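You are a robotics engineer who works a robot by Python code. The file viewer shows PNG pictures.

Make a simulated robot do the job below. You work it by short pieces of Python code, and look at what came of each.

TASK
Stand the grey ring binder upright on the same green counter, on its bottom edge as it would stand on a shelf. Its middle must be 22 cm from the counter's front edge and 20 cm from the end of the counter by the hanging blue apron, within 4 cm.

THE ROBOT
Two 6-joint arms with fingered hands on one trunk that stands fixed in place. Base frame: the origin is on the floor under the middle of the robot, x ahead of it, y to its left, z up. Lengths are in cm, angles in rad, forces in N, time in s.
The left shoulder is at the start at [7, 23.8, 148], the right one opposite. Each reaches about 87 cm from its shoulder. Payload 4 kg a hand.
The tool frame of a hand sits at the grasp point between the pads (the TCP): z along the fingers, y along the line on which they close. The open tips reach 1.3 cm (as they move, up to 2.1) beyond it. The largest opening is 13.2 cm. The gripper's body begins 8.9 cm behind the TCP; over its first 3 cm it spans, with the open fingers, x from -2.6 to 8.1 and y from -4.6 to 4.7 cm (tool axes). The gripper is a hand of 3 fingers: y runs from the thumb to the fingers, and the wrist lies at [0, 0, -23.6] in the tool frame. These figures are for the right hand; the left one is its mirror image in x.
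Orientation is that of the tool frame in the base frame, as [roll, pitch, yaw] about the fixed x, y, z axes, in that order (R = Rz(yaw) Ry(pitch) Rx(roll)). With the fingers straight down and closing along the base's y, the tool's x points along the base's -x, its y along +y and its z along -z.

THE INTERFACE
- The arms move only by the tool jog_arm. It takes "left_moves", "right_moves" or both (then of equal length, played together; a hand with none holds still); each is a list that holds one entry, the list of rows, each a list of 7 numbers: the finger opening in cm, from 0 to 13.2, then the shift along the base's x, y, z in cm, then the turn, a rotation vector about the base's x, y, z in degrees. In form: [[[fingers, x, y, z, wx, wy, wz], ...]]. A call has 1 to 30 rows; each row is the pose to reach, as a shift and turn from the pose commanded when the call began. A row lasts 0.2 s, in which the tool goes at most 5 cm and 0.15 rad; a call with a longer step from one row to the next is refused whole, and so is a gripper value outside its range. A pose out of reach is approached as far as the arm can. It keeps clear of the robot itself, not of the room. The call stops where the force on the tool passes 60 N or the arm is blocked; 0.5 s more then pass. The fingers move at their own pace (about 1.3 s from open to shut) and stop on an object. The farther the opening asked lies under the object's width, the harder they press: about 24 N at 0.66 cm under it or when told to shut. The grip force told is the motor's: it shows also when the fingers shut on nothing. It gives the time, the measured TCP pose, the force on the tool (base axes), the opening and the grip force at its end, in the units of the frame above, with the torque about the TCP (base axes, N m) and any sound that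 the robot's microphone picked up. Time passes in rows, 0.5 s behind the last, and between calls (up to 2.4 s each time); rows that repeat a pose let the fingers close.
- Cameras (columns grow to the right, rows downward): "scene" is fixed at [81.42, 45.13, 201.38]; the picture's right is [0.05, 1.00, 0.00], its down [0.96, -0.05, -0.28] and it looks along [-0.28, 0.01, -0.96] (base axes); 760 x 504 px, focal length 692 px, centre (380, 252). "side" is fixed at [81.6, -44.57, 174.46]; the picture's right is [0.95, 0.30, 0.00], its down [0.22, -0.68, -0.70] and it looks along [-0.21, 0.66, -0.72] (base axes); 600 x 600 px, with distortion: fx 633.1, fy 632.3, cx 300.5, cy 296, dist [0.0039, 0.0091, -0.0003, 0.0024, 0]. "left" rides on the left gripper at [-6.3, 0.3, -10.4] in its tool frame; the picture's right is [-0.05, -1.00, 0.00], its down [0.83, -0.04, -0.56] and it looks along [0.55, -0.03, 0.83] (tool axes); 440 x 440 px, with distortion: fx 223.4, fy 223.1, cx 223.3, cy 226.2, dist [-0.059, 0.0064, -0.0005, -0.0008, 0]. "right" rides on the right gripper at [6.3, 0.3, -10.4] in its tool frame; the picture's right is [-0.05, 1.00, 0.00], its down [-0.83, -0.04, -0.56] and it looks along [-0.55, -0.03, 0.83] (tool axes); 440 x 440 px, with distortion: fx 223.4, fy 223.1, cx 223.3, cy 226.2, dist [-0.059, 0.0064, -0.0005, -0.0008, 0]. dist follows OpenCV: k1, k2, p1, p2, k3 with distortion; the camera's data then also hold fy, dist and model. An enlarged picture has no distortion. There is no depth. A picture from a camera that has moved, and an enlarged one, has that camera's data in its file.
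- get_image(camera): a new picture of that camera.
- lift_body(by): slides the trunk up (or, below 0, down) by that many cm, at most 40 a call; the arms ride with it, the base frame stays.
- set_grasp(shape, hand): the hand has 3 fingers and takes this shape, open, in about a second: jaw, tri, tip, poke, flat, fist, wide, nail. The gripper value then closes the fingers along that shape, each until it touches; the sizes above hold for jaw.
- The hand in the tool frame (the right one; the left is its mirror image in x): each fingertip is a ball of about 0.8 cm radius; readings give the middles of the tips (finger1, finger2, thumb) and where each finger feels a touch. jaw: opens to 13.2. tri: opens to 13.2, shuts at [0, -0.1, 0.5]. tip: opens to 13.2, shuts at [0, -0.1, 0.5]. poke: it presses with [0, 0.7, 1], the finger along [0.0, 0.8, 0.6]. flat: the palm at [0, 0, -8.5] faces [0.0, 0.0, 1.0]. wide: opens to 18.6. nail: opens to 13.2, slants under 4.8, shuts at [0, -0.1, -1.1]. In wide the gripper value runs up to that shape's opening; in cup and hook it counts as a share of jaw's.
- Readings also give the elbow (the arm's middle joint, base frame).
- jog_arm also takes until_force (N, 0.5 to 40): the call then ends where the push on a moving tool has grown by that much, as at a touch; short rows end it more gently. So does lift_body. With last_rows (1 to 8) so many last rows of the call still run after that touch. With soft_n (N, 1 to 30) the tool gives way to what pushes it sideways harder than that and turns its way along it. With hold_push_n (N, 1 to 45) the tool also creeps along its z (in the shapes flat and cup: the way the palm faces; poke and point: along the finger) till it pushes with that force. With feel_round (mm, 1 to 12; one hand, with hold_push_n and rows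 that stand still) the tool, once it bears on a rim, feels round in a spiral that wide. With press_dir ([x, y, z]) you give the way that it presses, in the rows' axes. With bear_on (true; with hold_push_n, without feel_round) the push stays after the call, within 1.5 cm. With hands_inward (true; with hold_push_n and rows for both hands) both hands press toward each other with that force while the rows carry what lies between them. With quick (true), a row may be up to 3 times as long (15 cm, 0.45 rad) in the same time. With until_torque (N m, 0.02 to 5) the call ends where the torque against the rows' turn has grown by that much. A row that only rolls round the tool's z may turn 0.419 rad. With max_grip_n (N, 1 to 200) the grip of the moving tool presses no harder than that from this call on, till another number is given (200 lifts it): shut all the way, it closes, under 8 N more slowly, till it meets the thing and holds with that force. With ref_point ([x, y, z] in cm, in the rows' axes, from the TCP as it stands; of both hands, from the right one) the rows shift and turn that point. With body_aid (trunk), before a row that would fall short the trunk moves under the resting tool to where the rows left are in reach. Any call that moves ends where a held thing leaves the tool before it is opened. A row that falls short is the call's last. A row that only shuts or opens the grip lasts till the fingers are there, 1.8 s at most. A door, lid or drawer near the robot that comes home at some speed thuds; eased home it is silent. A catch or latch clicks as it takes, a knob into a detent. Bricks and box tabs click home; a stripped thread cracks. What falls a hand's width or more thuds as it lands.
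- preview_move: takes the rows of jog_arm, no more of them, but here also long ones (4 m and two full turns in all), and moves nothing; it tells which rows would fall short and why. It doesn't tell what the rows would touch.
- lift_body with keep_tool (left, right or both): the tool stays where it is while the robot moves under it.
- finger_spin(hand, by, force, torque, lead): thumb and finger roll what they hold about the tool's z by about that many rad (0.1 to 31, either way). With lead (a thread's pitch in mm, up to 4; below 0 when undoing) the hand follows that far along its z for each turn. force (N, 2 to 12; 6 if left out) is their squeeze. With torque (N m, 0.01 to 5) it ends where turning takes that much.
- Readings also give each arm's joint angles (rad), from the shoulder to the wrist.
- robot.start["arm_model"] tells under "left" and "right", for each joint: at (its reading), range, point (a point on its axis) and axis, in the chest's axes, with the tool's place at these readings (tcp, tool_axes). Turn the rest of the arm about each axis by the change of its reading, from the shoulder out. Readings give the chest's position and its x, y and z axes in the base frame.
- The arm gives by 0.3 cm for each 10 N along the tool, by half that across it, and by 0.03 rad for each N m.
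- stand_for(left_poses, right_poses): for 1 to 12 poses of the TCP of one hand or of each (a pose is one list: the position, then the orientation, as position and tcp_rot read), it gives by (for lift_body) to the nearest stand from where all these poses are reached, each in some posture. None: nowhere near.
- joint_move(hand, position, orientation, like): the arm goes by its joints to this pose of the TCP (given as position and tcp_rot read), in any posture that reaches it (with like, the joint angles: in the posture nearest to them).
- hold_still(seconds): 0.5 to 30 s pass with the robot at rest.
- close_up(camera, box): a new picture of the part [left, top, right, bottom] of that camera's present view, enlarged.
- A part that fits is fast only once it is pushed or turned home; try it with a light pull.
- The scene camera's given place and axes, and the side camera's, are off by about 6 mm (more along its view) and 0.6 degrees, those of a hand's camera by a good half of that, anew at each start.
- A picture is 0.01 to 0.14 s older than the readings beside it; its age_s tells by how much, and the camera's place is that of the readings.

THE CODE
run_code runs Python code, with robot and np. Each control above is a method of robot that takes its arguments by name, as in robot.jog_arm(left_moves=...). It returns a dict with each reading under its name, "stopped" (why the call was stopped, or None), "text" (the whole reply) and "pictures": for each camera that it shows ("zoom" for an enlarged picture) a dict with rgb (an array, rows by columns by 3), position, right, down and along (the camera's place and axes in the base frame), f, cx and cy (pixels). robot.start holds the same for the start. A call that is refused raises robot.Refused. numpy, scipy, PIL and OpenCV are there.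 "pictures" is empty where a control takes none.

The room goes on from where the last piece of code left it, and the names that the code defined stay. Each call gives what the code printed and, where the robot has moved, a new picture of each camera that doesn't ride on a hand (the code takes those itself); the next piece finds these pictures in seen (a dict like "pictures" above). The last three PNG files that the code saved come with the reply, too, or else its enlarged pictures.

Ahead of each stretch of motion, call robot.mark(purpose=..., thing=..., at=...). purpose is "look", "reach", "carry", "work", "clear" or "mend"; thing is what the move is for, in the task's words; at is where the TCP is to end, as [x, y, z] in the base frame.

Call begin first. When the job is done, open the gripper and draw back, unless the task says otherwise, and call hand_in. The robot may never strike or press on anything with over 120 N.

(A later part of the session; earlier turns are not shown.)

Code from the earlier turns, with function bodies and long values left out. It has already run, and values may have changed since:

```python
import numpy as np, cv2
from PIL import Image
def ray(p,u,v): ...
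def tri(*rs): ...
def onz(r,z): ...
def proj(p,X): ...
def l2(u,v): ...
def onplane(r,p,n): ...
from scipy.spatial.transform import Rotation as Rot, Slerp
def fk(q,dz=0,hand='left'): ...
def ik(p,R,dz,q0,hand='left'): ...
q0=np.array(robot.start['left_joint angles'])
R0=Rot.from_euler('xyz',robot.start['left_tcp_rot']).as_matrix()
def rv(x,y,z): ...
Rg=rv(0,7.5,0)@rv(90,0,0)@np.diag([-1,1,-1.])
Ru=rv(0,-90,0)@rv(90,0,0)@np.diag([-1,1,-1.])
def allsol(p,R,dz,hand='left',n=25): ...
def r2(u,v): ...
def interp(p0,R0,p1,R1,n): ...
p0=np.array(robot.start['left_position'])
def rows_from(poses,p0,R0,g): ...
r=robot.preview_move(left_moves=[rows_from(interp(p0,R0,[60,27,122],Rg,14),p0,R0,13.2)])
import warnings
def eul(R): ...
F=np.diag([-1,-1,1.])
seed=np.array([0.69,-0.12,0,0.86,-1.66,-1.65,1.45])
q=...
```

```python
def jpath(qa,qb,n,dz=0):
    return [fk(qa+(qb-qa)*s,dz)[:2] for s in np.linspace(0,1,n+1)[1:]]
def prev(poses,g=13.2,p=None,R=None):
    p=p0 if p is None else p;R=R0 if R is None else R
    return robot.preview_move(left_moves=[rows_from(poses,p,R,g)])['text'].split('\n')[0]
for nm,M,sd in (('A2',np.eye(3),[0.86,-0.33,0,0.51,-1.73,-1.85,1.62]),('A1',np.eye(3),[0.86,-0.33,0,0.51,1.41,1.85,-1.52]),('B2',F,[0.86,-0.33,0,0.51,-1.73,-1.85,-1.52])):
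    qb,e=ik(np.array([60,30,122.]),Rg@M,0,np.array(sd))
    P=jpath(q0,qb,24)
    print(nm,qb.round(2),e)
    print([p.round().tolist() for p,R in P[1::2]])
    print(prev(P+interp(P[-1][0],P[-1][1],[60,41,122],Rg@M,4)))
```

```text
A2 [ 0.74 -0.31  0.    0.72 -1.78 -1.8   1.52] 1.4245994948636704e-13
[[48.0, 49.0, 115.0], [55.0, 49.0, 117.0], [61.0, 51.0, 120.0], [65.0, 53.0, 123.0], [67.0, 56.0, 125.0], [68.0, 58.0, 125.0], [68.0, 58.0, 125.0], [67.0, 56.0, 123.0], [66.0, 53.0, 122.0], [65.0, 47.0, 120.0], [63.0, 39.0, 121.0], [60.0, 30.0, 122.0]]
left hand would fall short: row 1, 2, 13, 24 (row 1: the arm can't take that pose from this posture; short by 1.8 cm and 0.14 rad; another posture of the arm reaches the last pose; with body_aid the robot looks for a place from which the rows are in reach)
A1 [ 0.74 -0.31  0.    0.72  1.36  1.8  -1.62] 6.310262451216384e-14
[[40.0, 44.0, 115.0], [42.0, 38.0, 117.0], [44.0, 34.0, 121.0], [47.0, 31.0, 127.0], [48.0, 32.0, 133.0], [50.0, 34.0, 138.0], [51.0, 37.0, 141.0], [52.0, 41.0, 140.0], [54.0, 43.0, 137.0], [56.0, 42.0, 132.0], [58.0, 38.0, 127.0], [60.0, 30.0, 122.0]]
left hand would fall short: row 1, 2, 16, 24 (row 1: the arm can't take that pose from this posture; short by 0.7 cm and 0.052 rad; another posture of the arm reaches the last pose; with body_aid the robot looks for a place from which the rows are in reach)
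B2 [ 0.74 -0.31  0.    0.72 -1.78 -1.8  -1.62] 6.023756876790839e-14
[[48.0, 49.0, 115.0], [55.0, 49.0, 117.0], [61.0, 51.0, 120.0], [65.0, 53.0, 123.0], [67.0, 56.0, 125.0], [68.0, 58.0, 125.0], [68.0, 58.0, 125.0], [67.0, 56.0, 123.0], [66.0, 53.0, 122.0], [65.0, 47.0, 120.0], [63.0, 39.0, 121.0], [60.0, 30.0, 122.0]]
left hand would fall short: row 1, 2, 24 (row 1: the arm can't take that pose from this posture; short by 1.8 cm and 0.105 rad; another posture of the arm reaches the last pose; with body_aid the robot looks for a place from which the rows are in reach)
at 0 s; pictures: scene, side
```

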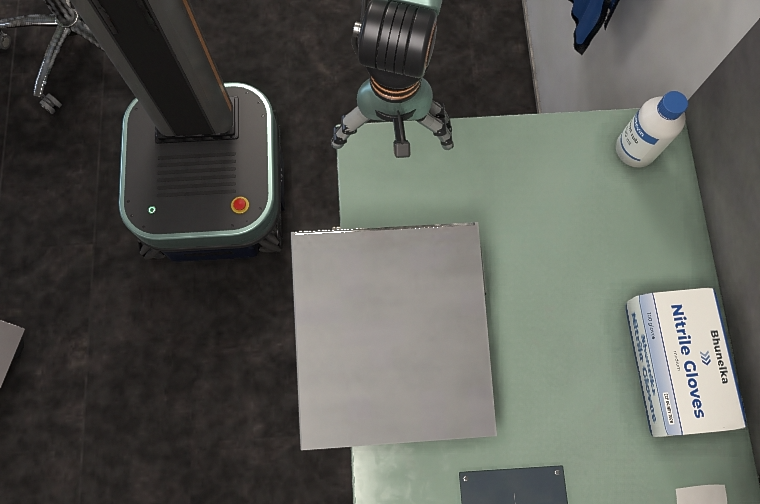

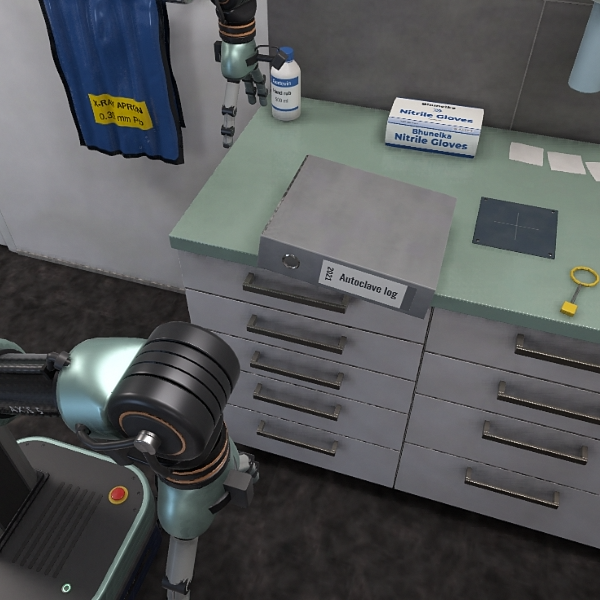

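```python
ub=np.array([0.992,0.013,-0.129]);ub/=np.linalg.norm(ub)
vb=np.array([-0.015,1,-0.02]);vb-=ub*(vb@ub);vb/=np.linalg.norm(vb)
nb=np.cross(ub,vb)
Bf=np.c_[ub,vb,nb]
Bu=np.c_[[0,0,1.],[0,1,0],[-1,0,0]]
def handR(B,psi):
    s,c=np.sin(np.radians(psi)),np.cos(np.radians(psi))
    z=c*B[:,1]+s*B[:,0];y=B[:,2];return np.c_[np.cross(y,z),y,z]
psi=32
Rg=handR(Bf,psi);Ru=handR(Bu,psi)
pg=np.array([67.5,38.6,96.0])
keys=[('pre',pg+[-4,-6,2],rv(-20,0,0)@Rg),('pre0',pg+[-3,-7.5,0.4],Rg),('grasp',pg,Rg),('lift',pg+[0,0,8],Rg),('up',[44.8,53,113],Ru),('down',[44.8,53,110],Ru),('back',[44.8,43,110],Ru)]
for dz in (-15,-20,-25):
  for fam,sd in (('A1',[0.6,-0.1,0,1,1.4,1.2,-1.6]),('A2',[0.6,-0.1,0,1,-1.7,-1.2,1.5])):
    q=np.array(sd)
    for n,p,R in keys:
        q,e=ik(np.array(p,float),R,dz,q);pts=fk(q,dz)[2]
        print(dz,fam,n,q.round(2),round(e,2),pts[3].round(),pts[5].round())
```

```text
-15 A1 pre [ 0.33 -0.24  0.    1.4   1.85  1.15 -1.86] 0.0 [ 20.  16. 105.] [ 51.  14. 107.]
-15 A1 pre0 [ 0.41 -0.26  0.    1.01  1.37  1.16 -1.55] 0.0 [ 22.  16. 106.] [52. 11. 98.]
-15 A1 grasp [ 0.5  -0.1   0.    0.89  1.48  1.09 -1.51] 0.0 [ 25.  21. 106.] [55. 18. 98.]
-15 A1 lift [ 0.46 -0.12  0.    1.21  1.61  1.09 -1.83] 0.0 [ 24.  20. 106.] [ 55.  18. 106.]
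-15 A1 up [ 0.1   0.24  0.    1.5   1.26  1.54 -0.02] 0.0 [ 13.  32. 102.] [ 45.  33. 100.]
-15 A1 down [0.12 0.22 0.   1.39 1.23 1.57 0.07] 0.0 [ 14.  31. 102.] [45. 33. 97.]
-15 A1 back [ 0.11 -0.02  0.    1.43  0.99  1.59  0.03] 0.0 [ 13.  23. 101.] [45. 23. 97.]
-15 A2 pre [ 0.33 -0.24  0.    1.4  -1.29 -1.15  1.28] 0.0 [ 20.  16. 104.] [ 51.  14. 107.]
-15 A2 pre0 [ 0.41 -0.26  0.    1.01 -1.77 -1.16  1.59] 0.0 [ 22.  16. 106.] [52. 11. 98.]
-15 A2 grasp [ 0.5  -0.1   0.    0.89 -1.66 -1.09  1.63] 0.0 [ 25.  21. 106.] [55. 18. 98.]
-15 A2 lift [ 0.46 -0.12  0.    1.21 -1.53 -1.09  1.31] 0.0 [ 24.  20. 106.] [ 55.  18. 106.]
-15 A2 up [ 0.09  0.24  0.    1.57 -1.84 -1.52  3.  ] 1.74 [ 13.  32. 102.] [ 44.  32. 102.]
-15 A2 down [ 0.08  0.22  0.    1.53 -1.83 -1.52  3.  ] 3.01 [ 12.  31. 102.] [ 44.  32. 100.]
-15 A2 back [ 0.08 -0.04  0.    1.53 -2.11 -1.54  3.  ] 2.57 [ 13.  22. 101.] [ 44.  22. 100.]
-20 A1 pre [ 0.35 -0.27  0.    1.52  1.89  1.2  -2.01] 0.0 [ 20.  15. 100.] [ 51.  14. 107.]
-20 A1 pre0 [ 0.38 -0.29  0.    1.21  1.41  1.14 -1.74] 0.0 [ 21.  15. 100.] [52. 11. 98.]
-20 A1 grasp [ 0.46 -0.11  0.    1.11  1.57  1.08 -1.72] 0.0 [ 24.  20. 101.] [55. 18. 98.]
-20 A1 lift [ 0.47 -0.13  0.    1.35  1.68  1.1  -2.  ] 0.0 [ 24.  20. 101.] [ 55.  18. 106.]
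-20 A1 up [ 0.11  0.28  0.    1.65  1.3   1.49 -0.16] 0.0 [13. 33. 98.] [ 45.  33. 100.]
-20 A1 down [ 0.1   0.26  0.    1.56  1.27  1.52 -0.08] 0.0 [13. 32. 97.] [45. 33. 97.]
-20 A1 back [ 0.1  -0.03  0.    1.6   0.99  1.5  -0.11] 0.0 [13. 23. 96.] [45. 23. 97.]
-20 A2 pre [ 0.35 -0.27  0.    1.52 -1.26 -1.2   1.13] 0.0 [ 20.  15. 100.] [ 51.  14. 107.]
-20 A2 pre0 [ 0.38 -0.29  0.    1.21 -1.73 -1.14  1.4 ] 0.0 [ 21.  15. 100.] [52. 11. 98.]
-20 A2 grasp [ 0.46 -0.11  0.    1.11 -1.57 -1.08  1.42] 0.0 [ 24.  20. 101.] [55. 18. 98.]
-20 A2 lift [ 0.47 -0.13  0.    1.35 -1.46 -1.1   1.14] 0.0 [ 24.  20. 101.] [ 55.  18. 106.]
-20 A2 up [ 0.11  0.28  0.    1.65 -1.84 -1.49  2.98] 0.0 [13. 33. 98.] [ 45.  33. 100.]
-20 A2 down [ 0.09  0.26  0.    1.6  -1.84 -1.51  3.  ] 0.91 [13. 32. 97.] [45. 33. 98.]
-20 A2 back [ 0.1  -0.03  0.    1.62 -2.14 -1.49  3.  ] 0.49 [13. 23. 96.] [45. 23. 98.]
-25 A1 pre [ 0.4  -0.29  0.    1.62  1.91  1.25 -2.15] 0.0 [22. 15. 96.] [ 51.  14. 107.]
-25 A1 pre0 [ 0.38 -0.32  0.    1.36  1.45  1.12 -1.9 ] 0.0 [21. 14. 96.] [52. 11. 98.]
-25 A1 grasp [ 0.46 -0.12  0.    1.27  1.64  1.09 -1.9 ] 0.0 [24. 20. 96.] [55. 18. 98.]
-25 A1 lift [ 0.51 -0.14  0.    1.45  1.74  1.13 -2.15] 0.0 [25. 19. 97.] [ 55.  18. 106.]
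-25 A1 up [ 0.13  0.32  0.    1.77  1.35  1.46 -0.31] 0.0 [14. 34. 93.] [ 45.  33. 100.]
-25 A1 down [ 0.11  0.3   0.    1.7   1.32  1.48 -0.22] 0.0 [13. 33. 93.] [45. 33. 97.]
-25 A1 back [ 0.12 -0.03  0.    1.74  1.    1.42 -0.24] 0.0 [14. 23. 92.] [45. 23. 97.]
-25 A2 pre [ 0.4  -0.29  0.    1.62 -1.23 -1.25  0.99] 0.0 [22. 15. 96.] [ 51.  14. 107.]
-25 A2 pre0 [ 0.38 -0.32  0.    1.36 -1.69 -1.12  1.24] 0.0 [21. 14. 96.] [52. 11. 98.]
-25 A2 grasp [ 0.46 -0.12  0.    1.27 -1.5  -1.09  1.24] 0.0 [24. 20. 96.] [55. 18. 98.]
-25 A2 lift [ 0.51 -0.14  0.    1.45 -1.4  -1.13  0.99] 0.0 [25. 19. 97.] [ 55.  18. 106.]
-25 A2 up [ 0.13  0.32  0.    1.77 -1.79 -1.46  2.84] 0.0 [14. 34. 93.] [ 45.  33. 100.]
-25 A2 down [ 0.11  0.3   0.    1.7  -1.82 -1.48  2.92] 0.0 [13. 33. 93.] [45. 33. 97.]
-25 A2 back [ 0.12 -0.03  0.    1.74 -2.14 -1.42  2.9 ] 0.0 [14. 23. 92.] [45. 23. 97.]
at 0 s; pictures: none, as the robot has not moved
```

```python
def test_seq(keys,dz,sd=np.array([0.35,-0.2,0,1.5,1.9,1.2,-2.0])):
    up=np.array([0,0,-dz])
    qb,e=ik(np.array(keys[0][1])+up,keys[0][2],0,sd)
    P=jpath(q0,qb,18)
    P+= [(np.array(p)+up,R) for n,p,R in keys[1:]]
    return qb.round(2),prev(P)
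for dz in (-15,-22):
  for pre in ([63.5,32.6,98,-20],[65,35,99,-28],[65,36.5,99,-35]):
    ks=[('pre',pre[:3],rv(pre[3],0,0)@Rg),('a',pg+[-1,-2,0.5],rv(-8,0,0)@Rg)]+keys[2:]
    print(dz,pre,test_seq(ks,dz))
```

```text
-15 [63.5, 32.6, 98, -20] (array([ 0.33, -0.24,  0.  ,  1.4 ,  1.85,  1.15, -1.86]), "left hand would fall short: row 1, 2, 11, 18, 19 (row 1: the arm can't take that pose from this posture; short by 1.8 cm and 0.087 rad; another posture of the arm reaches the last pose; with body_aid the robot looks for a place from which the rows are in reach)")
-15 [65, 35, 99, -28] (array([ 0.39, -0.15,  0.  ,  1.45,  2.11,  1.21, -1.95]), "left hand would fall short: row 1, 2, 11 (row 1: the arm can't take that pose from this posture; short by 1.9 cm and 0.105 rad; another posture of the arm reaches the last pose; with body_aid the robot looks for a place from which the rows are in reach)")
-15 [65, 36.5, 99, -35] (array([ 0.4 , -0.08,  0.  ,  1.51,  2.31,  1.27, -1.98]), "left hand would fall short: row 1, 2, 11 (row 1: the arm can't take that pose from this posture; short by 2.0 cm and 0.105 rad; another posture of the arm reaches the last pose; with body_aid the robot looks for a place from which the rows are in reach)")
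-22 [63.5, 32.6, 98, -20] (array([ 0.37, -0.28,  0.  ,  1.56,  1.9 ,  1.22, -2.07]), "left hand would fall short: row 1, 2, 11, 17, 18, 19 (row 1: the arm can't take that pose from this posture; short by 1.0 cm and 0.052 rad; another posture of the arm reaches the last pose; with body_aid the robot looks for a place from which the rows are in reach)")
-22 [65, 35, 99, -28] (array([ 0.45, -0.17,  0.  ,  1.59,  2.14,  1.32, -2.12]), "left hand would fall short: row 1, 2, 11 (row 1: the arm can't take that pose from this posture; short by 3.1 cm and 0.14 rad; another posture of the arm reaches the last pose; with body_aid the robot looks for a place from which the rows are in reach)")
-22 [65, 36.5, 99, -35] (array([ 0.47, -0.08,  0.  ,  1.63,  2.34,  1.41, -2.12]), "left hand would fall short: row 1, 2, 11 (row 1: the arm can't take that pose from this posture; short by 3.2 cm and 0.14 rad; another posture of the arm reaches the last pose; with body_aid the robot looks for a place from which the rows are in reach)")
at 0 s; pictures: scene, side
```

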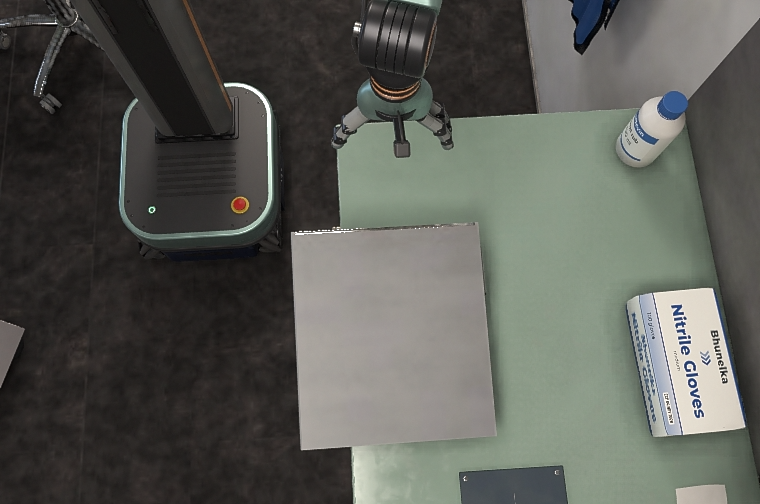

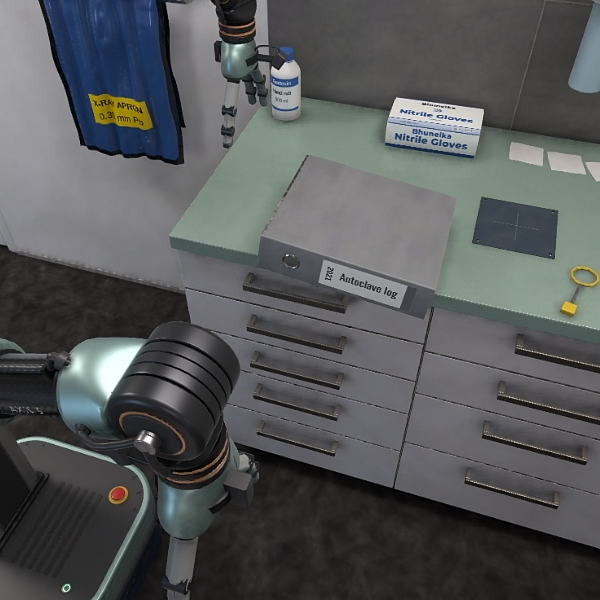

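```python
DZ=-17
ppre=np.array([65,35,99.]);Rpre=rv(-31,0,0)@Rg
qb,e=ik(ppre+[0,0,-DZ],Rpre,0,np.array([0.35,-0.2,0,1.5,1.9,1.2,-2.0]));print(qb.round(2),e)
HP=np.array([[0,-7.5,.4],[0,7.4,.5],[-6.3,0,-10.4],[0,0,-23.6]])
a=p0;b=ppre+[0,0,-DZ]
for s in np.linspace(0,1,13):
    p,R,pts=fk(q0+(qb-q0)*s)
    t=np.clip((p-a)@(b-a)/((b-a)@(b-a)),0,1)
    print(p.round(),round(np.linalg.norm(p-a-t*(b-a)),1),[(p+R@h).round().tolist() for h in HP],pts[3].round())
print(test_seq([('pre',ppre,Rpre),('a',pg+[-1,-2,0.5],rv(-10,0,0)@Rg)]+keys[2:],DZ))
```

```text
[ 0.41 -0.14  0.    1.52  2.19  1.27 -2.01] 2.642970309930295e-12
[ 40.  50. 115.] 0.4 [[40.0, 42.0, 114.0], [40.0, 57.0, 114.0], [46.0, 50.0, 125.0], [40.0, 50.0, 138.0]] [ 10.  56. 148.]
[ 39.  40. 115.] 8.2 [[40.0, 34.0, 118.0], [39.0, 47.0, 112.0], [46.0, 45.0, 124.0], [39.0, 50.0, 137.0]] [  9.  56. 143.]
[ 40.  32. 119.] 15.2 [[41.0, 27.0, 125.0], [40.0, 37.0, 113.0], [46.0, 41.0, 126.0], [39.0, 50.0, 134.0]] [  8.  55. 139.]
[ 42.  27. 126.] 21.4 [[43.0, 25.0, 134.0], [41.0, 28.0, 119.0], [47.0, 38.0, 129.0], [40.0, 50.0, 132.0]] [  8.  53. 135.]
[ 44.  26. 135.] 26.9 [[44.0, 27.0, 142.0], [43.0, 24.0, 128.0], [49.0, 37.0, 132.0], [40.0, 49.0, 130.0]] [  9.  51. 131.]
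[ 45.  29. 143.] 31.4 [[45.0, 33.0, 149.0], [45.0, 24.0, 137.0], [50.0, 37.0, 136.0], [42.0, 47.0, 128.0]] [ 10.  48. 127.]
[ 46.  34. 148.] 33.9 [[46.0, 41.0, 151.0], [46.0, 27.0, 145.0], [51.0, 39.0, 138.0], [43.0, 45.0, 127.0]] [ 11.  45. 124.]
[ 47.  41. 149.] 33.7 [[47.0, 49.0, 149.0], [48.0, 34.0, 149.0], [52.0, 42.0, 138.0], [44.0, 41.0, 125.0]] [ 13.  41. 122.]
[ 49.  48. 146.] 30.6 [[48.0, 55.0, 143.0], [49.0, 42.0, 149.0], [54.0, 44.0, 135.0], [46.0, 38.0, 124.0]] [ 15.  37. 120.]
[ 52.  52. 139.] 25.1 [[51.0, 57.0, 133.0], [52.0, 48.0, 145.0], [56.0, 43.0, 132.0], [48.0, 34.0, 124.0]] [ 17.  33. 119.]
[ 56.  51. 130.] 17.7 [[56.0, 53.0, 123.0], [56.0, 50.0, 138.0], [59.0, 40.0, 127.0], [50.0, 29.0, 125.0]] [ 19.  29. 118.]
[ 60.  46. 122.] 9.3 [[60.0, 45.0, 115.0], [61.0, 47.0, 129.0], [62.0, 34.0, 124.0], [52.0, 24.0, 126.0]] [ 21.  24. 119.]
[ 65.  35. 116.] 0.0 [[64.0, 31.0, 110.0], [66.0, 39.0, 122.0], [65.0, 25.0, 122.0], [53.0, 19.0, 128.0]] [ 22.  19. 120.]
(array([ 0.41, -0.14,  0.  ,  1.52,  2.19,  1.27, -2.01]), "left hand would fall short: row 1, 2, 11 (row 1: the arm can't take that pose from this posture; short by 3.9 cm and 0.192 rad; another posture of the arm reaches the last pose; with body_aid the robot looks for a place from which the rows are in reach)")
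at 0 s; pictures: scene, side
```

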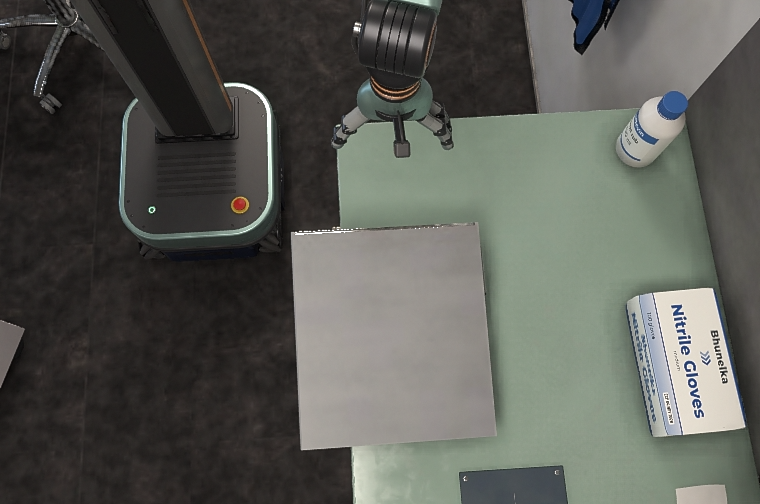

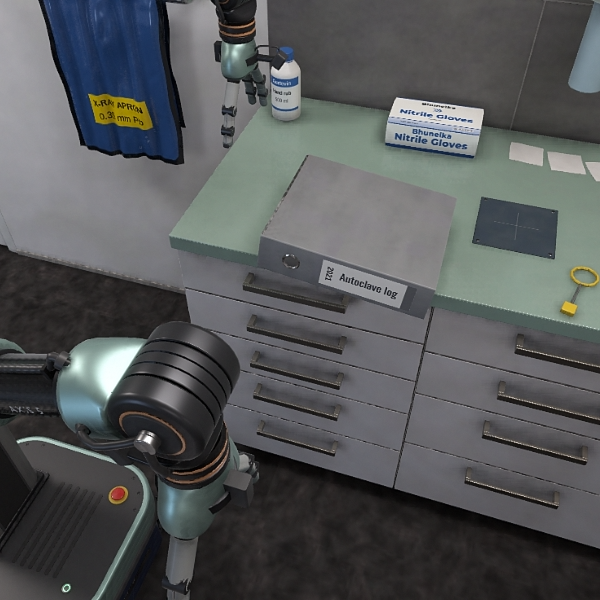

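```python
sd2=np.array([0.11,0.3,0,1.7,-1.82,-1.48,2.9])
for dz in (-22,-26,-30):
  for ps in (25,32):
    for yw in (-15,0,15):
        R=rv(0,0,yw)@handR(Bu,ps)
        p=np.array([44.8,62,110])+rv(0,0,yw)@np.array([0,-9.3,0])
        q,e=ik(p,R,dz,sd2);pts=fk(q,dz)[2]
        print(dz,ps,yw,q.round(2),round(e,2),pts[3].round(),pts[5].round())
DZ=-26
qb,e=ik(ppre+[0,0,-DZ],Rpre,0,np.array([0.35,-0.2,0,1.5,-1.0,-1.2,1.1]));print(qb.round(2),e)
a=p0;b=ppre+[0,0,-DZ]
for s in np.linspace(0,1,13):
    p,R,pts=fk(q0+(qb-q0)*s)
    t=np.clip((p-a)@(b-a)/((b-a)@(b-a)),0,1)
    print(p.round(),round(np.linalg.norm(p-a-t*(b-a)),1),[(p+R@h).round().tolist() for h in HP],pts[3].round())
```

```text
-22 25 -15 [-0.15  0.38  0.    1.96 -1.6  -1.37  3.  ] 0.0 [ 6. 36. 96.] [ 37.  32. 100.]
-22 25 0 [ 0.11  0.24  0.    1.7  -1.76 -1.5   2.91] 0.0 [13. 32. 95.] [ 45.  31. 100.]
-22 25 15 [ 0.37  0.2   0.    1.36 -1.85 -1.7   2.9 ] 0.0 [21. 30. 98.] [ 53.  32. 100.]
-22 32 -15 [-0.14  0.38  0.    1.92 -1.68 -1.37  3.  ] 1.46 [ 6. 36. 96.] [37. 33. 99.]
-22 32 0 [ 0.1   0.26  0.    1.62 -1.86 -1.5   3.  ] 0.05 [13. 32. 96.] [45. 33. 98.]
-22 32 15 [ 0.36  0.22  0.    1.28 -1.94 -1.69  2.97] 0.0 [21. 31. 98.] [52. 34. 97.]
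-26 25 -15 [-0.12  0.43  0.    2.05 -1.52 -1.39  2.88] 0.0 [ 6. 37. 93.] [ 37.  32. 100.]
-26 25 0 [ 0.14  0.27  0.    1.79 -1.72 -1.48  2.8 ] 0.0 [14. 32. 92.] [ 45.  31. 100.]
-26 25 15 [ 0.39  0.22  0.    1.46 -1.84 -1.66  2.79] 0.0 [22. 31. 94.] [ 53.  32. 100.]
-26 32 -15 [-0.13  0.45  0.    1.97 -1.65 -1.38  2.99] 0.0 [ 6. 38. 93.] [37. 34. 97.]
-26 32 0 [ 0.12  0.29  0.    1.72 -1.82 -1.47  2.89] 0.0 [14. 33. 92.] [45. 33. 97.]
-26 32 15 [ 0.37  0.24  0.    1.4  -1.93 -1.65  2.86] 0.0 [21. 32. 94.] [52. 34. 97.]
-30 25 -15 [-0.08  0.5   0.    2.14 -1.44 -1.42  2.76] 0.0 [ 8. 39. 90.] [ 37.  32. 100.]
-30 25 0 [ 0.18  0.29  0.    1.87 -1.68 -1.46  2.68] 0.0 [15. 33. 88.] [ 45.  31. 100.]
-30 25 15 [ 0.42  0.24  0.    1.54 -1.84 -1.62  2.68] 0.0 [22. 31. 91.] [ 53.  32. 100.]
-30 32 -15 [-0.11  0.52  0.    2.06 -1.56 -1.39  2.87] 0.0 [ 7. 40. 90.] [37. 34. 97.]
-30 32 0 [ 0.15  0.33  0.    1.81 -1.77 -1.44  2.78] 0.0 [14. 34. 88.] [45. 33. 97.]
-30 32 15 [ 0.39  0.26  0.    1.49 -1.92 -1.6   2.75] 0.0 [22. 32. 91.] [52. 34. 97.]
[ 0.51 -0.16  0.    1.65 -0.93 -1.42  0.94] 1.6027113939298445e-12
[ 40.  50. 115.] 0.4 [[40.0, 42.0, 114.0], [40.0, 57.0, 114.0], [46.0, 50.0, 125.0], [40.0, 50.0, 138.0]] [ 10.  56. 148.]
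[ 46.  44. 115.] 2.8 [[48.0, 37.0, 117.0], [44.0, 51.0, 112.0], [49.0, 49.0, 126.0], [39.0, 50.0, 137.0]] [  9.  56. 143.]
[ 52.  40. 118.] 3.0 [[55.0, 35.0, 122.0], [50.0, 45.0, 113.0], [51.0, 48.0, 127.0], [40.0, 50.0, 135.0]] [  9.  55. 139.]
[ 58.  38. 122.] 1.2 [[61.0, 35.0, 128.0], [55.0, 40.0, 115.0], [53.0, 48.0, 128.0], [40.0, 49.0, 134.0]] [  9.  53. 135.]
[ 62.  38. 128.] 3.8 [[64.0, 38.0, 135.0], [60.0, 37.0, 120.0], [55.0, 48.0, 128.0], [41.0, 47.0, 132.0]] [  9.  51. 131.]
[ 65.  39. 133.] 8.6 [[66.0, 43.0, 139.0], [65.0, 35.0, 126.0], [57.0, 47.0, 128.0], [42.0, 45.0, 131.0]] [ 11.  48. 127.]
[ 66.  42. 136.] 13.2 [[66.0, 48.0, 141.0], [68.0, 35.0, 133.0], [58.0, 46.0, 128.0], [44.0, 43.0, 130.0]] [ 13.  45. 124.]
[ 67.  44. 138.] 16.3 [[65.0, 52.0, 139.0], [69.0, 37.0, 137.0], [59.0, 44.0, 128.0], [45.0, 40.0, 129.0]] [ 15.  41. 122.]
[ 67.  47. 138.] 17.3 [[65.0, 54.0, 135.0], [70.0, 40.0, 140.0], [61.0, 41.0, 129.0], [47.0, 36.0, 130.0]] [ 17.  37. 120.]
[ 66.  47. 135.] 16.2 [[64.0, 52.0, 130.0], [69.0, 43.0, 141.0], [62.0, 38.0, 129.0], [49.0, 32.0, 130.0]] [ 19.  33. 120.]
[ 66.  46. 132.] 12.7 [[64.0, 48.0, 125.0], [69.0, 44.0, 139.0], [64.0, 34.0, 130.0], [51.0, 28.0, 132.0]] [ 21.  28. 120.]
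[ 66.  42. 128.] 7.2 [[64.0, 41.0, 121.0], [68.0, 43.0, 135.0], [65.0, 30.0, 130.0], [52.0, 23.0, 134.0]] [ 23.  23. 120.]
[ 65.  35. 125.] 0.0 [[64.0, 31.0, 119.0], [66.0, 39.0, 131.0], [65.0, 25.0, 131.0], [53.0, 19.0, 137.0]] [ 25.  19. 122.]
at 0 s; pictures: none, as the robot has not moved
```

```python
DZ=-27;psi=30
Rg=handR(Bf,psi);Ru=handR(Bu,psi)
ppre=np.array([65.5,35,99.]);Rpre=rv(-32,0,0)@Rg
seq=[('pre',ppre,Rpre),('a',pg+[-1,-1.6,0.5],rv(-14,0,0)@Rg),('grasp',pg,Rg),('lift',pg+[0,0,8],Rg),('mid',[56,44,112],rv(0,-48,0)@Rg),('up',[44.8,53,113],Ru),('down',[44.8,53,110],Ru),('back',[44.8,43,110],Ru)]
qb,txt=test_seq(seq,DZ,np.array([0.35,-0.2,0,1.5,-1.0,-1.2,1.1]))
print(qb,txt)
q=qb
for n,p,R in seq:
    q,e=ik(np.array(p,float),R,DZ,q);print(n,q.round(2),round(e,2))
```

```text
[ 0.57 -0.16  0.    1.61 -0.93 -1.47  0.95] left hand would fall short: row 1, 11 (row 1: the arm can't take that pose from this posture; short by 1.5 cm and 0.105 rad; another posture of the arm reaches the last pose; with body_aid the robot looks for a place from which the rows are in reach)
pre [ 0.57 -0.16  0.    1.61 -0.93 -1.47  0.95] 0.0
a [ 0.5  -0.17  0.    1.45 -1.24 -1.24  1.06] 0.0
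grasp [ 0.49 -0.13  0.    1.28 -1.5  -1.14  1.2 ] 0.0
lift [ 0.55 -0.15  0.    1.44 -1.42 -1.17  0.96] 0.0
mid [ 0.27 -0.02  0.    1.85 -1.66 -1.06  1.76] 0.0
up [ 0.16  0.33  0.    1.83 -1.74 -1.45  2.75] 0.0
down [ 0.13  0.3   0.    1.77 -1.77 -1.47  2.84] 0.0
back [ 0.14 -0.05  0.    1.8  -2.11 -1.38  2.83] 0.0
at 0 s; pictures: scene, side
```

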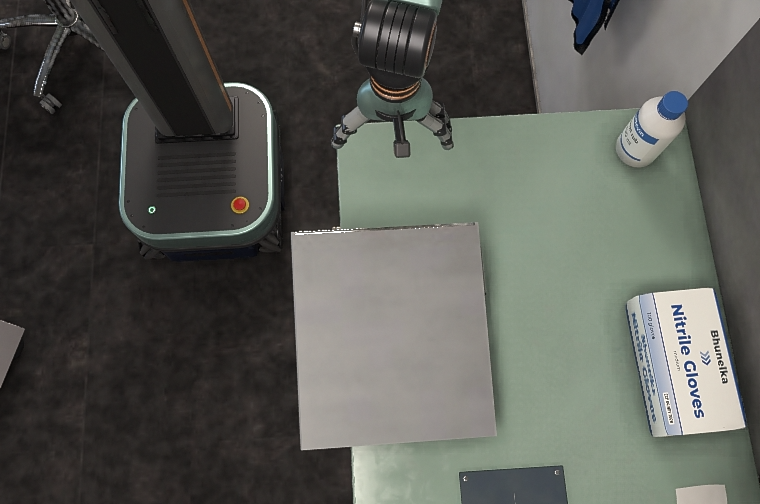

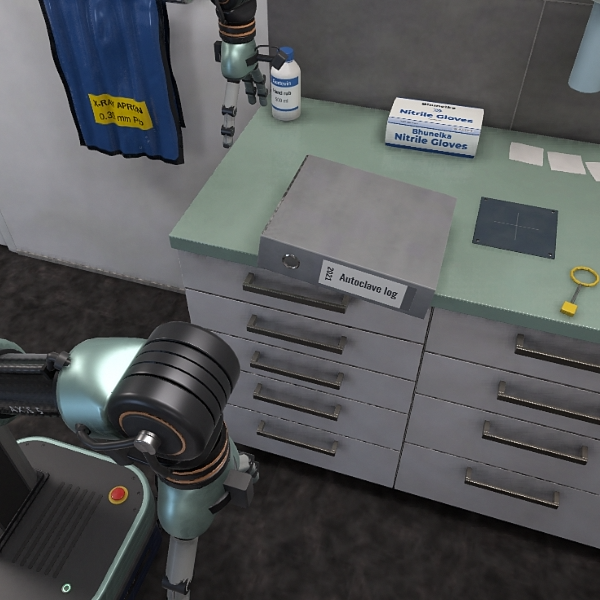

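```python
robot.mark(purpose='reach',thing='grey ring binder',at=[float(a) for a in pg])
r=robot.joint_move(hand='left',position=[float(a) for a in ppre+[0,0,-DZ]],orientation=eul(Rpre),like=[float(a) for a in qb])
print(r['text'])
H1=robot.get_image(camera='left')['pictures']['left']
def save(p,name,s=2): Image.fromarray(p['rgb']).resize((p['rgb'].shape[1]*s,p['rgb'].shape[0]*s),Image.LANCZOS).save(name)
save(H1,'h1.png')
```

```text
Traceback (most recent call last):
  File "code17", line 3, in <module>
    r=robot.joint_move(hand='left',position=[float(a) for a in ppre+[0,0,-DZ]],orientation=eul(Rpre),like=[float(a) for a in qb])
Refused: it found no way there; nothing moved
at 0 s; pictures: scene, side
```

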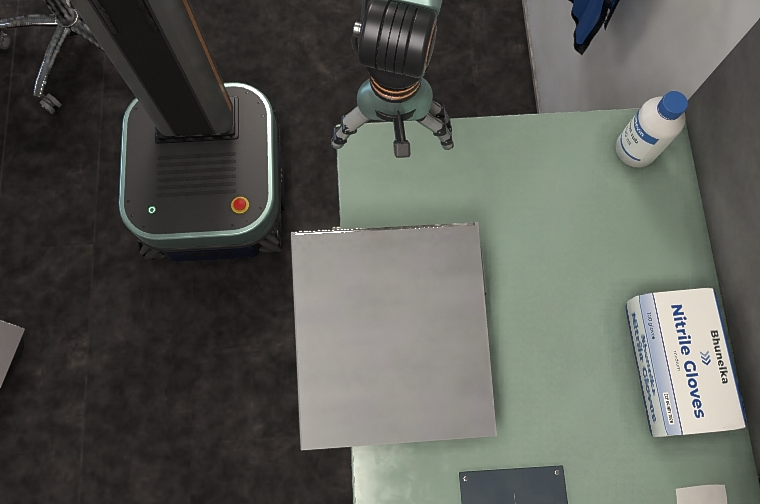

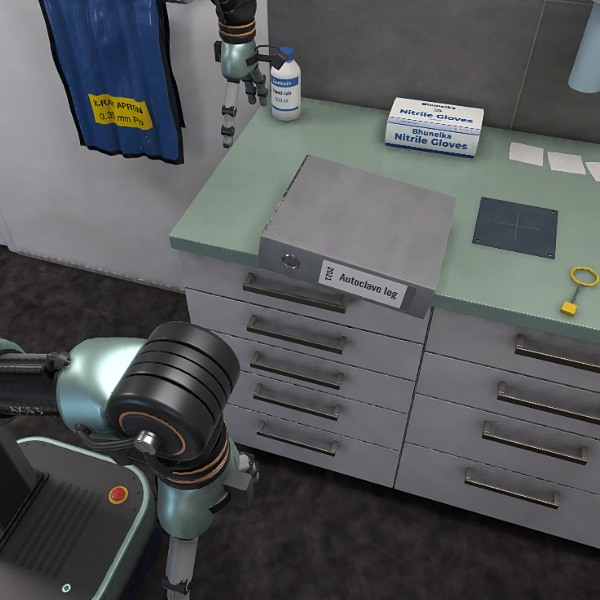

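```python
ppre=np.array([65.5,37.2,100.]);Rpre=rv(-50,0,0)@Rg
qb,e=ik(ppre+[0,0,-DZ],Rpre,0,qb);print(qb.round(2),e,[(ppre+Rpre@h).round(1) for h in HP])
a=p0;b=ppre+[0,0,-DZ]
dev=[]
for s in np.linspace(0,1,25):
    p,R,pts=fk(q0+(qb-q0)*s)
    t=np.clip((p-a)@(b-a)/((b-a)@(b-a)),0,1);dev.append(np.linalg.norm(p-a-t*(b-a)))
print(max(dev))
print(robot.stand_for(left_poses=[[*map(float,b),*eul(Rpre)]])['text'])
print(prev(jpath(q0,qb,24)))
```

```text
[ 0.66  0.05  0.    1.66 -0.48 -1.71  1.02] 5.096289576993243e-13 [array([64.7, 31.6, 95.1]), array([ 66.7,  43.2, 104.2]), array([ 65.9,  29.6, 109.4]), array([ 54.1,  25.4, 117. ])]
22.646184423796804
by: 0.0
left hand would fall short: row 1, 2, 13 (row 1: the arm can't take that pose from this posture; short by 2.0 cm and 0.122 rad; another posture of the arm reaches the last pose; with body_aid the robot looks for a place from which the rows are in reach)
at 0 s; pictures: scene, side
```

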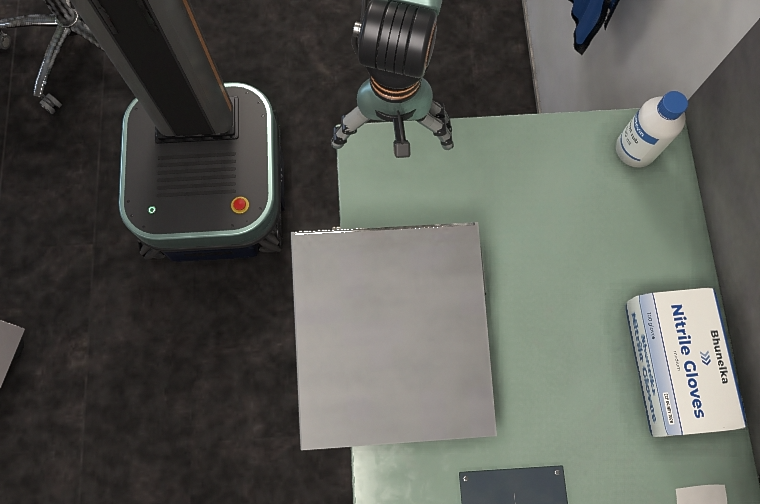

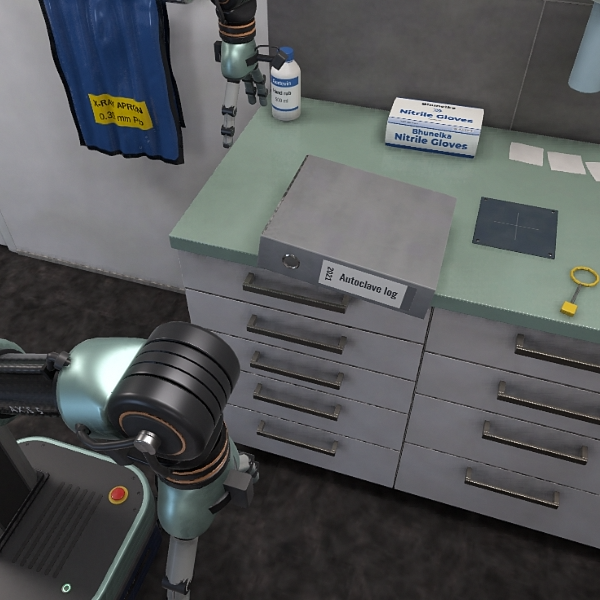

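```python
def swing(qb):
    P=np.array([fk(q0+(qb-q0)*s)[0] for s in np.linspace(0,1,21)])
    a,b=P[0],P[-1]
    t=np.clip((P-a)@(b-a)/((b-a)@(b-a)),0,1)
    d1=np.linalg.norm(P-a-t[:,None]*(b-a),axis=1).max()
    d2=np.linalg.norm(P-a-np.linspace(0,1,21)[:,None]*(b-a),axis=1).max()
    return round(d1,1),round(d2,1),round(np.linalg.norm(np.diff(P,axis=0),axis=1).sum(),1),round(P[:,2].min(),1)
for ps in (30,45,55):
  for pit in (-25,-32,-40):
    for x in (62,66,69):
        R=rv(pit,0,0)@handR(Bf,ps)
        th=R@np.array([0,-7.5,.4])
        p=np.array([x,31.6-th[1],99.])
        q,e=ik(p+[0,0,27],R,0,np.array([0.57,-0.16,0,1.61,-0.93,-1.47,0.95]))
        print(ps,pit,p.round(1),q.round(2),swing(q))
```

```text
30 -25 [62.  34.6 99. ] [ 0.44 -0.24  0.    1.73 -1.11 -1.39  0.88] (np.float64(15.1), np.float64(21.0), np.float64(63.6), np.float64(114.2))
30 -25 [66.  34.6 99. ] [ 0.55 -0.2   0.    1.55 -1.08 -1.38  0.96] (np.float64(16.2), np.float64(20.7), np.float64(63.3), np.float64(114.4))
30 -25 [69.  34.6 99. ] [ 0.64 -0.18  0.    1.4  -1.07 -1.37  1.02] (np.float64(17.4), np.float64(20.7), np.float64(63.7), np.float64(114.6))
30 -32 [62.  35.4 99. ] [ 0.47 -0.17  0.    1.77 -0.94 -1.5   0.88] (np.float64(17.3), np.float64(22.9), np.float64(69.1), np.float64(114.4))
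30 -32 [66.  35.4 99. ] [ 0.58 -0.14  0.    1.59 -0.92 -1.47  0.95] (np.float64(18.2), np.float64(22.5), np.float64(68.6), np.float64(114.6))
30 -32 [69.  35.4 99. ] [ 0.67 -0.13  0.    1.44 -0.91 -1.44  1.01] (np.float64(19.1), np.float64(22.4), np.float64(68.7), np.float64(114.7))
30 -40 [62.  36.3 99. ] [ 0.51 -0.08  0.    1.8  -0.74 -1.62  0.92] (np.float64(19.7), np.float64(24.9), np.float64(75.0), np.float64(114.6))
30 -40 [66.  36.3 99. ] [ 0.62 -0.06  0.    1.62 -0.73 -1.57  0.97] (np.float64(20.4), np.float64(24.5), np.float64(74.4), np.float64(114.7))
30 -40 [69.  36.3 99. ] [ 0.7  -0.06  0.    1.47 -0.72 -1.53  1.02] (np.float64(21.2), np.float64(24.3), np.float64(74.3), np.float64(114.7))
45 -25 [62.  34.6 99. ] [ 0.29 -0.15  0.    1.94 -0.81 -1.23  0.78] (np.float64(13.0), np.float64(20.4), np.float64(62.9), np.float64(114.1))
45 -25 [66.  34.6 99. ] [ 0.4  -0.12  0.    1.78 -0.81 -1.21  0.84] (np.float64(13.6), np.float64(19.4), np.float64(62.2), np.float64(114.3))
45 -25 [69.  34.6 99. ] [ 0.48 -0.11  0.    1.65 -0.81 -1.18  0.89] (np.float64(14.3), np.float64(18.8), np.float64(62.0), np.float64(114.4))
45 -32 [62.  35.5 99. ] [ 0.32 -0.06  0.    1.97 -0.65 -1.34  0.83] (np.float64(14.9), np.float64(21.9), np.float64(67.2), np.float64(114.3))
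45 -32 [66.  35.5 99. ] [ 0.43 -0.05  0.    1.8  -0.66 -1.3   0.88] (np.float64(15.4), np.float64(21.0), np.float64(66.5), np.float64(114.4))
45 -32 [69.  35.5 99. ] [ 0.51 -0.05  0.    1.67 -0.66 -1.27  0.91] (np.float64(16.1), np.float64(20.5), np.float64(66.4), np.float64(114.5))
45 -40 [62.  36.3 99. ] [ 0.36  0.05  0.    1.98 -0.46 -1.46  0.93] (np.float64(16.9), np.float64(23.5), np.float64(71.4), np.float64(114.5))
45 -40 [66.  36.3 99. ] [ 0.46  0.04  0.    1.82 -0.47 -1.4   0.95] (np.float64(17.4), np.float64(22.6), np.float64(71.0), np.float64(114.6))
45 -40 [69.  36.3 99. ] [ 0.53  0.03  0.    1.69 -0.48 -1.35  0.97] (np.float64(18.0), np.float64(22.2), np.float64(70.9), np.float64(114.7))
55 -25 [62.  34.7 99. ] [ 0.2  -0.03  0.    2.03 -0.57 -1.14  0.76] (np.float64(12.0), np.float64(20.2), np.float64(62.0), np.float64(114.1))
55 -25 [66.  34.7 99. ] [ 0.31 -0.02  0.    1.88 -0.58 -1.1   0.8 ] (np.float64(12.6), np.float64(19.0), np.float64(61.5), np.float64(114.2))
55 -25 [69.  34.7 99. ] [ 0.39 -0.02  0.    1.76 -0.59 -1.07  0.82] (np.float64(13.2), np.float64(18.2), np.float64(61.4), np.float64(114.4))
55 -32 [62.  35.5 99. ] [ 0.23  0.07  0.    2.05 -0.43 -1.23  0.86] (np.float64(13.5), np.float64(21.3), np.float64(65.0), np.float64(114.3))
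55 -32 [66.  35.5 99. ] [ 0.33  0.06  0.    1.9  -0.44 -1.18  0.87] (np.float64(14.0), np.float64(20.2), np.float64(64.7), np.float64(114.4))
55 -32 [69.  35.5 99. ] [ 0.41  0.05  0.    1.77 -0.45 -1.14  0.88] (np.float64(14.6), np.float64(19.5), np.float64(64.7), np.float64(114.5))
55 -40 [62.  36.4 99. ] [ 0.25  0.19  0.    2.06 -0.26 -1.31  0.99] (np.float64(14.8), np.float64(22.4), np.float64(67.7), np.float64(114.5))
55 -40 [66.  36.4 99. ] [ 0.35  0.15  0.    1.91 -0.28 -1.26  0.97] (np.float64(15.4), np.float64(21.5), np.float64(67.8), np.float64(114.6))
55 -40 [69.  36.4 99. ] [ 0.43  0.13  0.    1.78 -0.29 -1.21  0.97] (np.float64(16.1), np.float64(20.8), np.float64(68.1), np.float64(114.7))
at 0 s; pictures: none, as the robot has not moved
```

```python
Rpre=rv(-27,0,0)@handR(Bf,48)
th=Rpre@np.array([0,-7.5,.4])
ppre=np.array([67.,31.4-th[1],99.])
qb,e=ik(ppre+[0,0,27],Rpre,0,np.array([0.4,-0.1,0,1.78,-0.8,-1.2,0.85]));print(ppre,qb.round(2),e,swing(qb))
robot.mark(purpose='reach',thing='grey ring binder',at=[float(a) for a in pg])
r=robot.joint_move(hand='left',position=[float(a) for a in ppre+[0,0,27]],orientation=eul(Rpre),like=[float(a) for a in qb])
print(r['text'])
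H1=robot.get_image(camera='left')['pictures']['left']
def save(p,name,s=2): Image.fromarray(p['rgb']).resize((p['rgb'].shape[1]*s,p['rgb'].shape[0]*s),Image.LANCZOS).save(name)
save(H1,'h1.png')
```

```text
[67.         34.69920231 99.        ] [ 0.41 -0.08  0.    1.78 -0.71 -1.19  0.85] 3.440350052646893e-14 (np.float64(14.0), np.float64(19.4), np.float64(63.0), np.float64(114.3))
Traceback (most recent call last):
  File "code20", line 7, in <module>
    r=robot.joint_move(hand='left',position=[float(a) for a in ppre+[0,0,27]],orientation=eul(Rpre),like=[float(a) for a in qb])
Refused: it found no way there; nothing moved
at 0 s; pictures: scene, side
```

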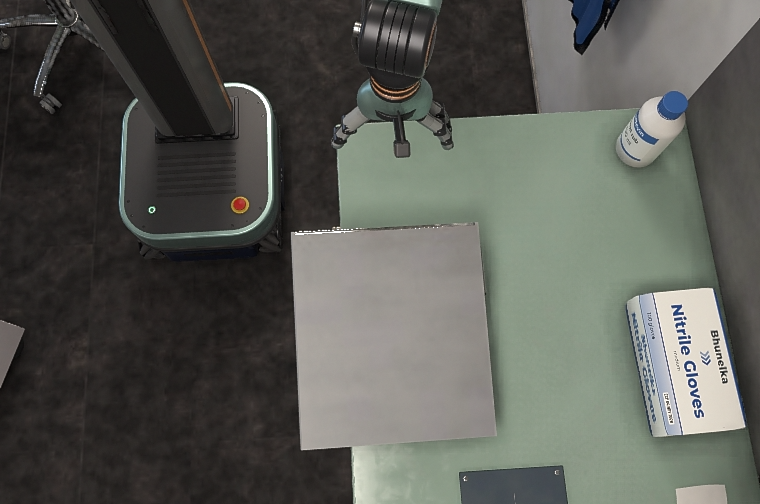

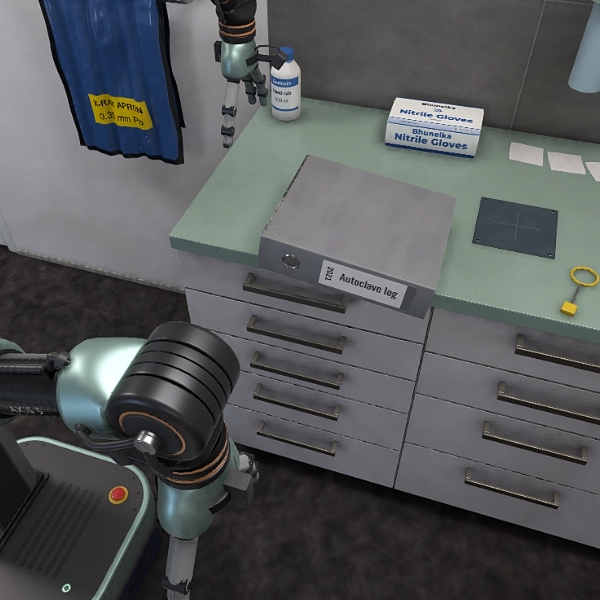

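```python
print(robot.stand_for(left_poses=[[*map(float,ppre+[0,0,27]),*eul(Rpre)]])['text'])
for y in (36,38,40,43):
    print(y,robot.stand_for(left_poses=[[67,y,126,*eul(Rpre)]])['text'])
# model offset removed, so that the rows start exactly at the present pose
pm,Rm,_=fk(q0)
def jpath2(qa,qb,ss):
    out=[]
    for s in ss:
        p,R,_=fk(qa+(qb-qa)*s)
        out.append((p+(p0-pm)*(1-s),R))
    return out
P=jpath2(q0,qb,np.linspace(0,1,29)[1:])
print(prev(P))
st=[(np.linalg.norm(b[0]-a[0]).round(1),Rot.from_matrix(b[1]@a[1].T).magnitude().round(3)) for a,b in zip([(p0,R0)]+P[:-1],P)]
print(st)
```

```text
by: 0.0
36 by: 0.0
38 by: 0.0
40 by: 0.0
43 by: 0.0
left hand would fall short: row 17 (row 17: the arm can't take that pose from this posture; short by 1.2 cm and 5.952 rad; another posture of the arm reaches the last pose; with body_aid the robot looks for a place from which the rows are in reach)
Traceback (most recent call last):
  File "code21", line 15, in <module>
    st=[(np.linalg.norm(b[0]-a[0]).round(1),Rot.from_matrix(b[1]@a[1].T).magnitude().round(3)) for a,b in zip([(p0,R0)]+P[:-1],P)]
                                            ^^^^^^^^^^^^^^^^^^^^^^^^^^^^^^^^^^^^^^^^^^^^^^
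AttributeError: 'float' object has no attribute 'round'
at 0 s; pictures: scene, side
```

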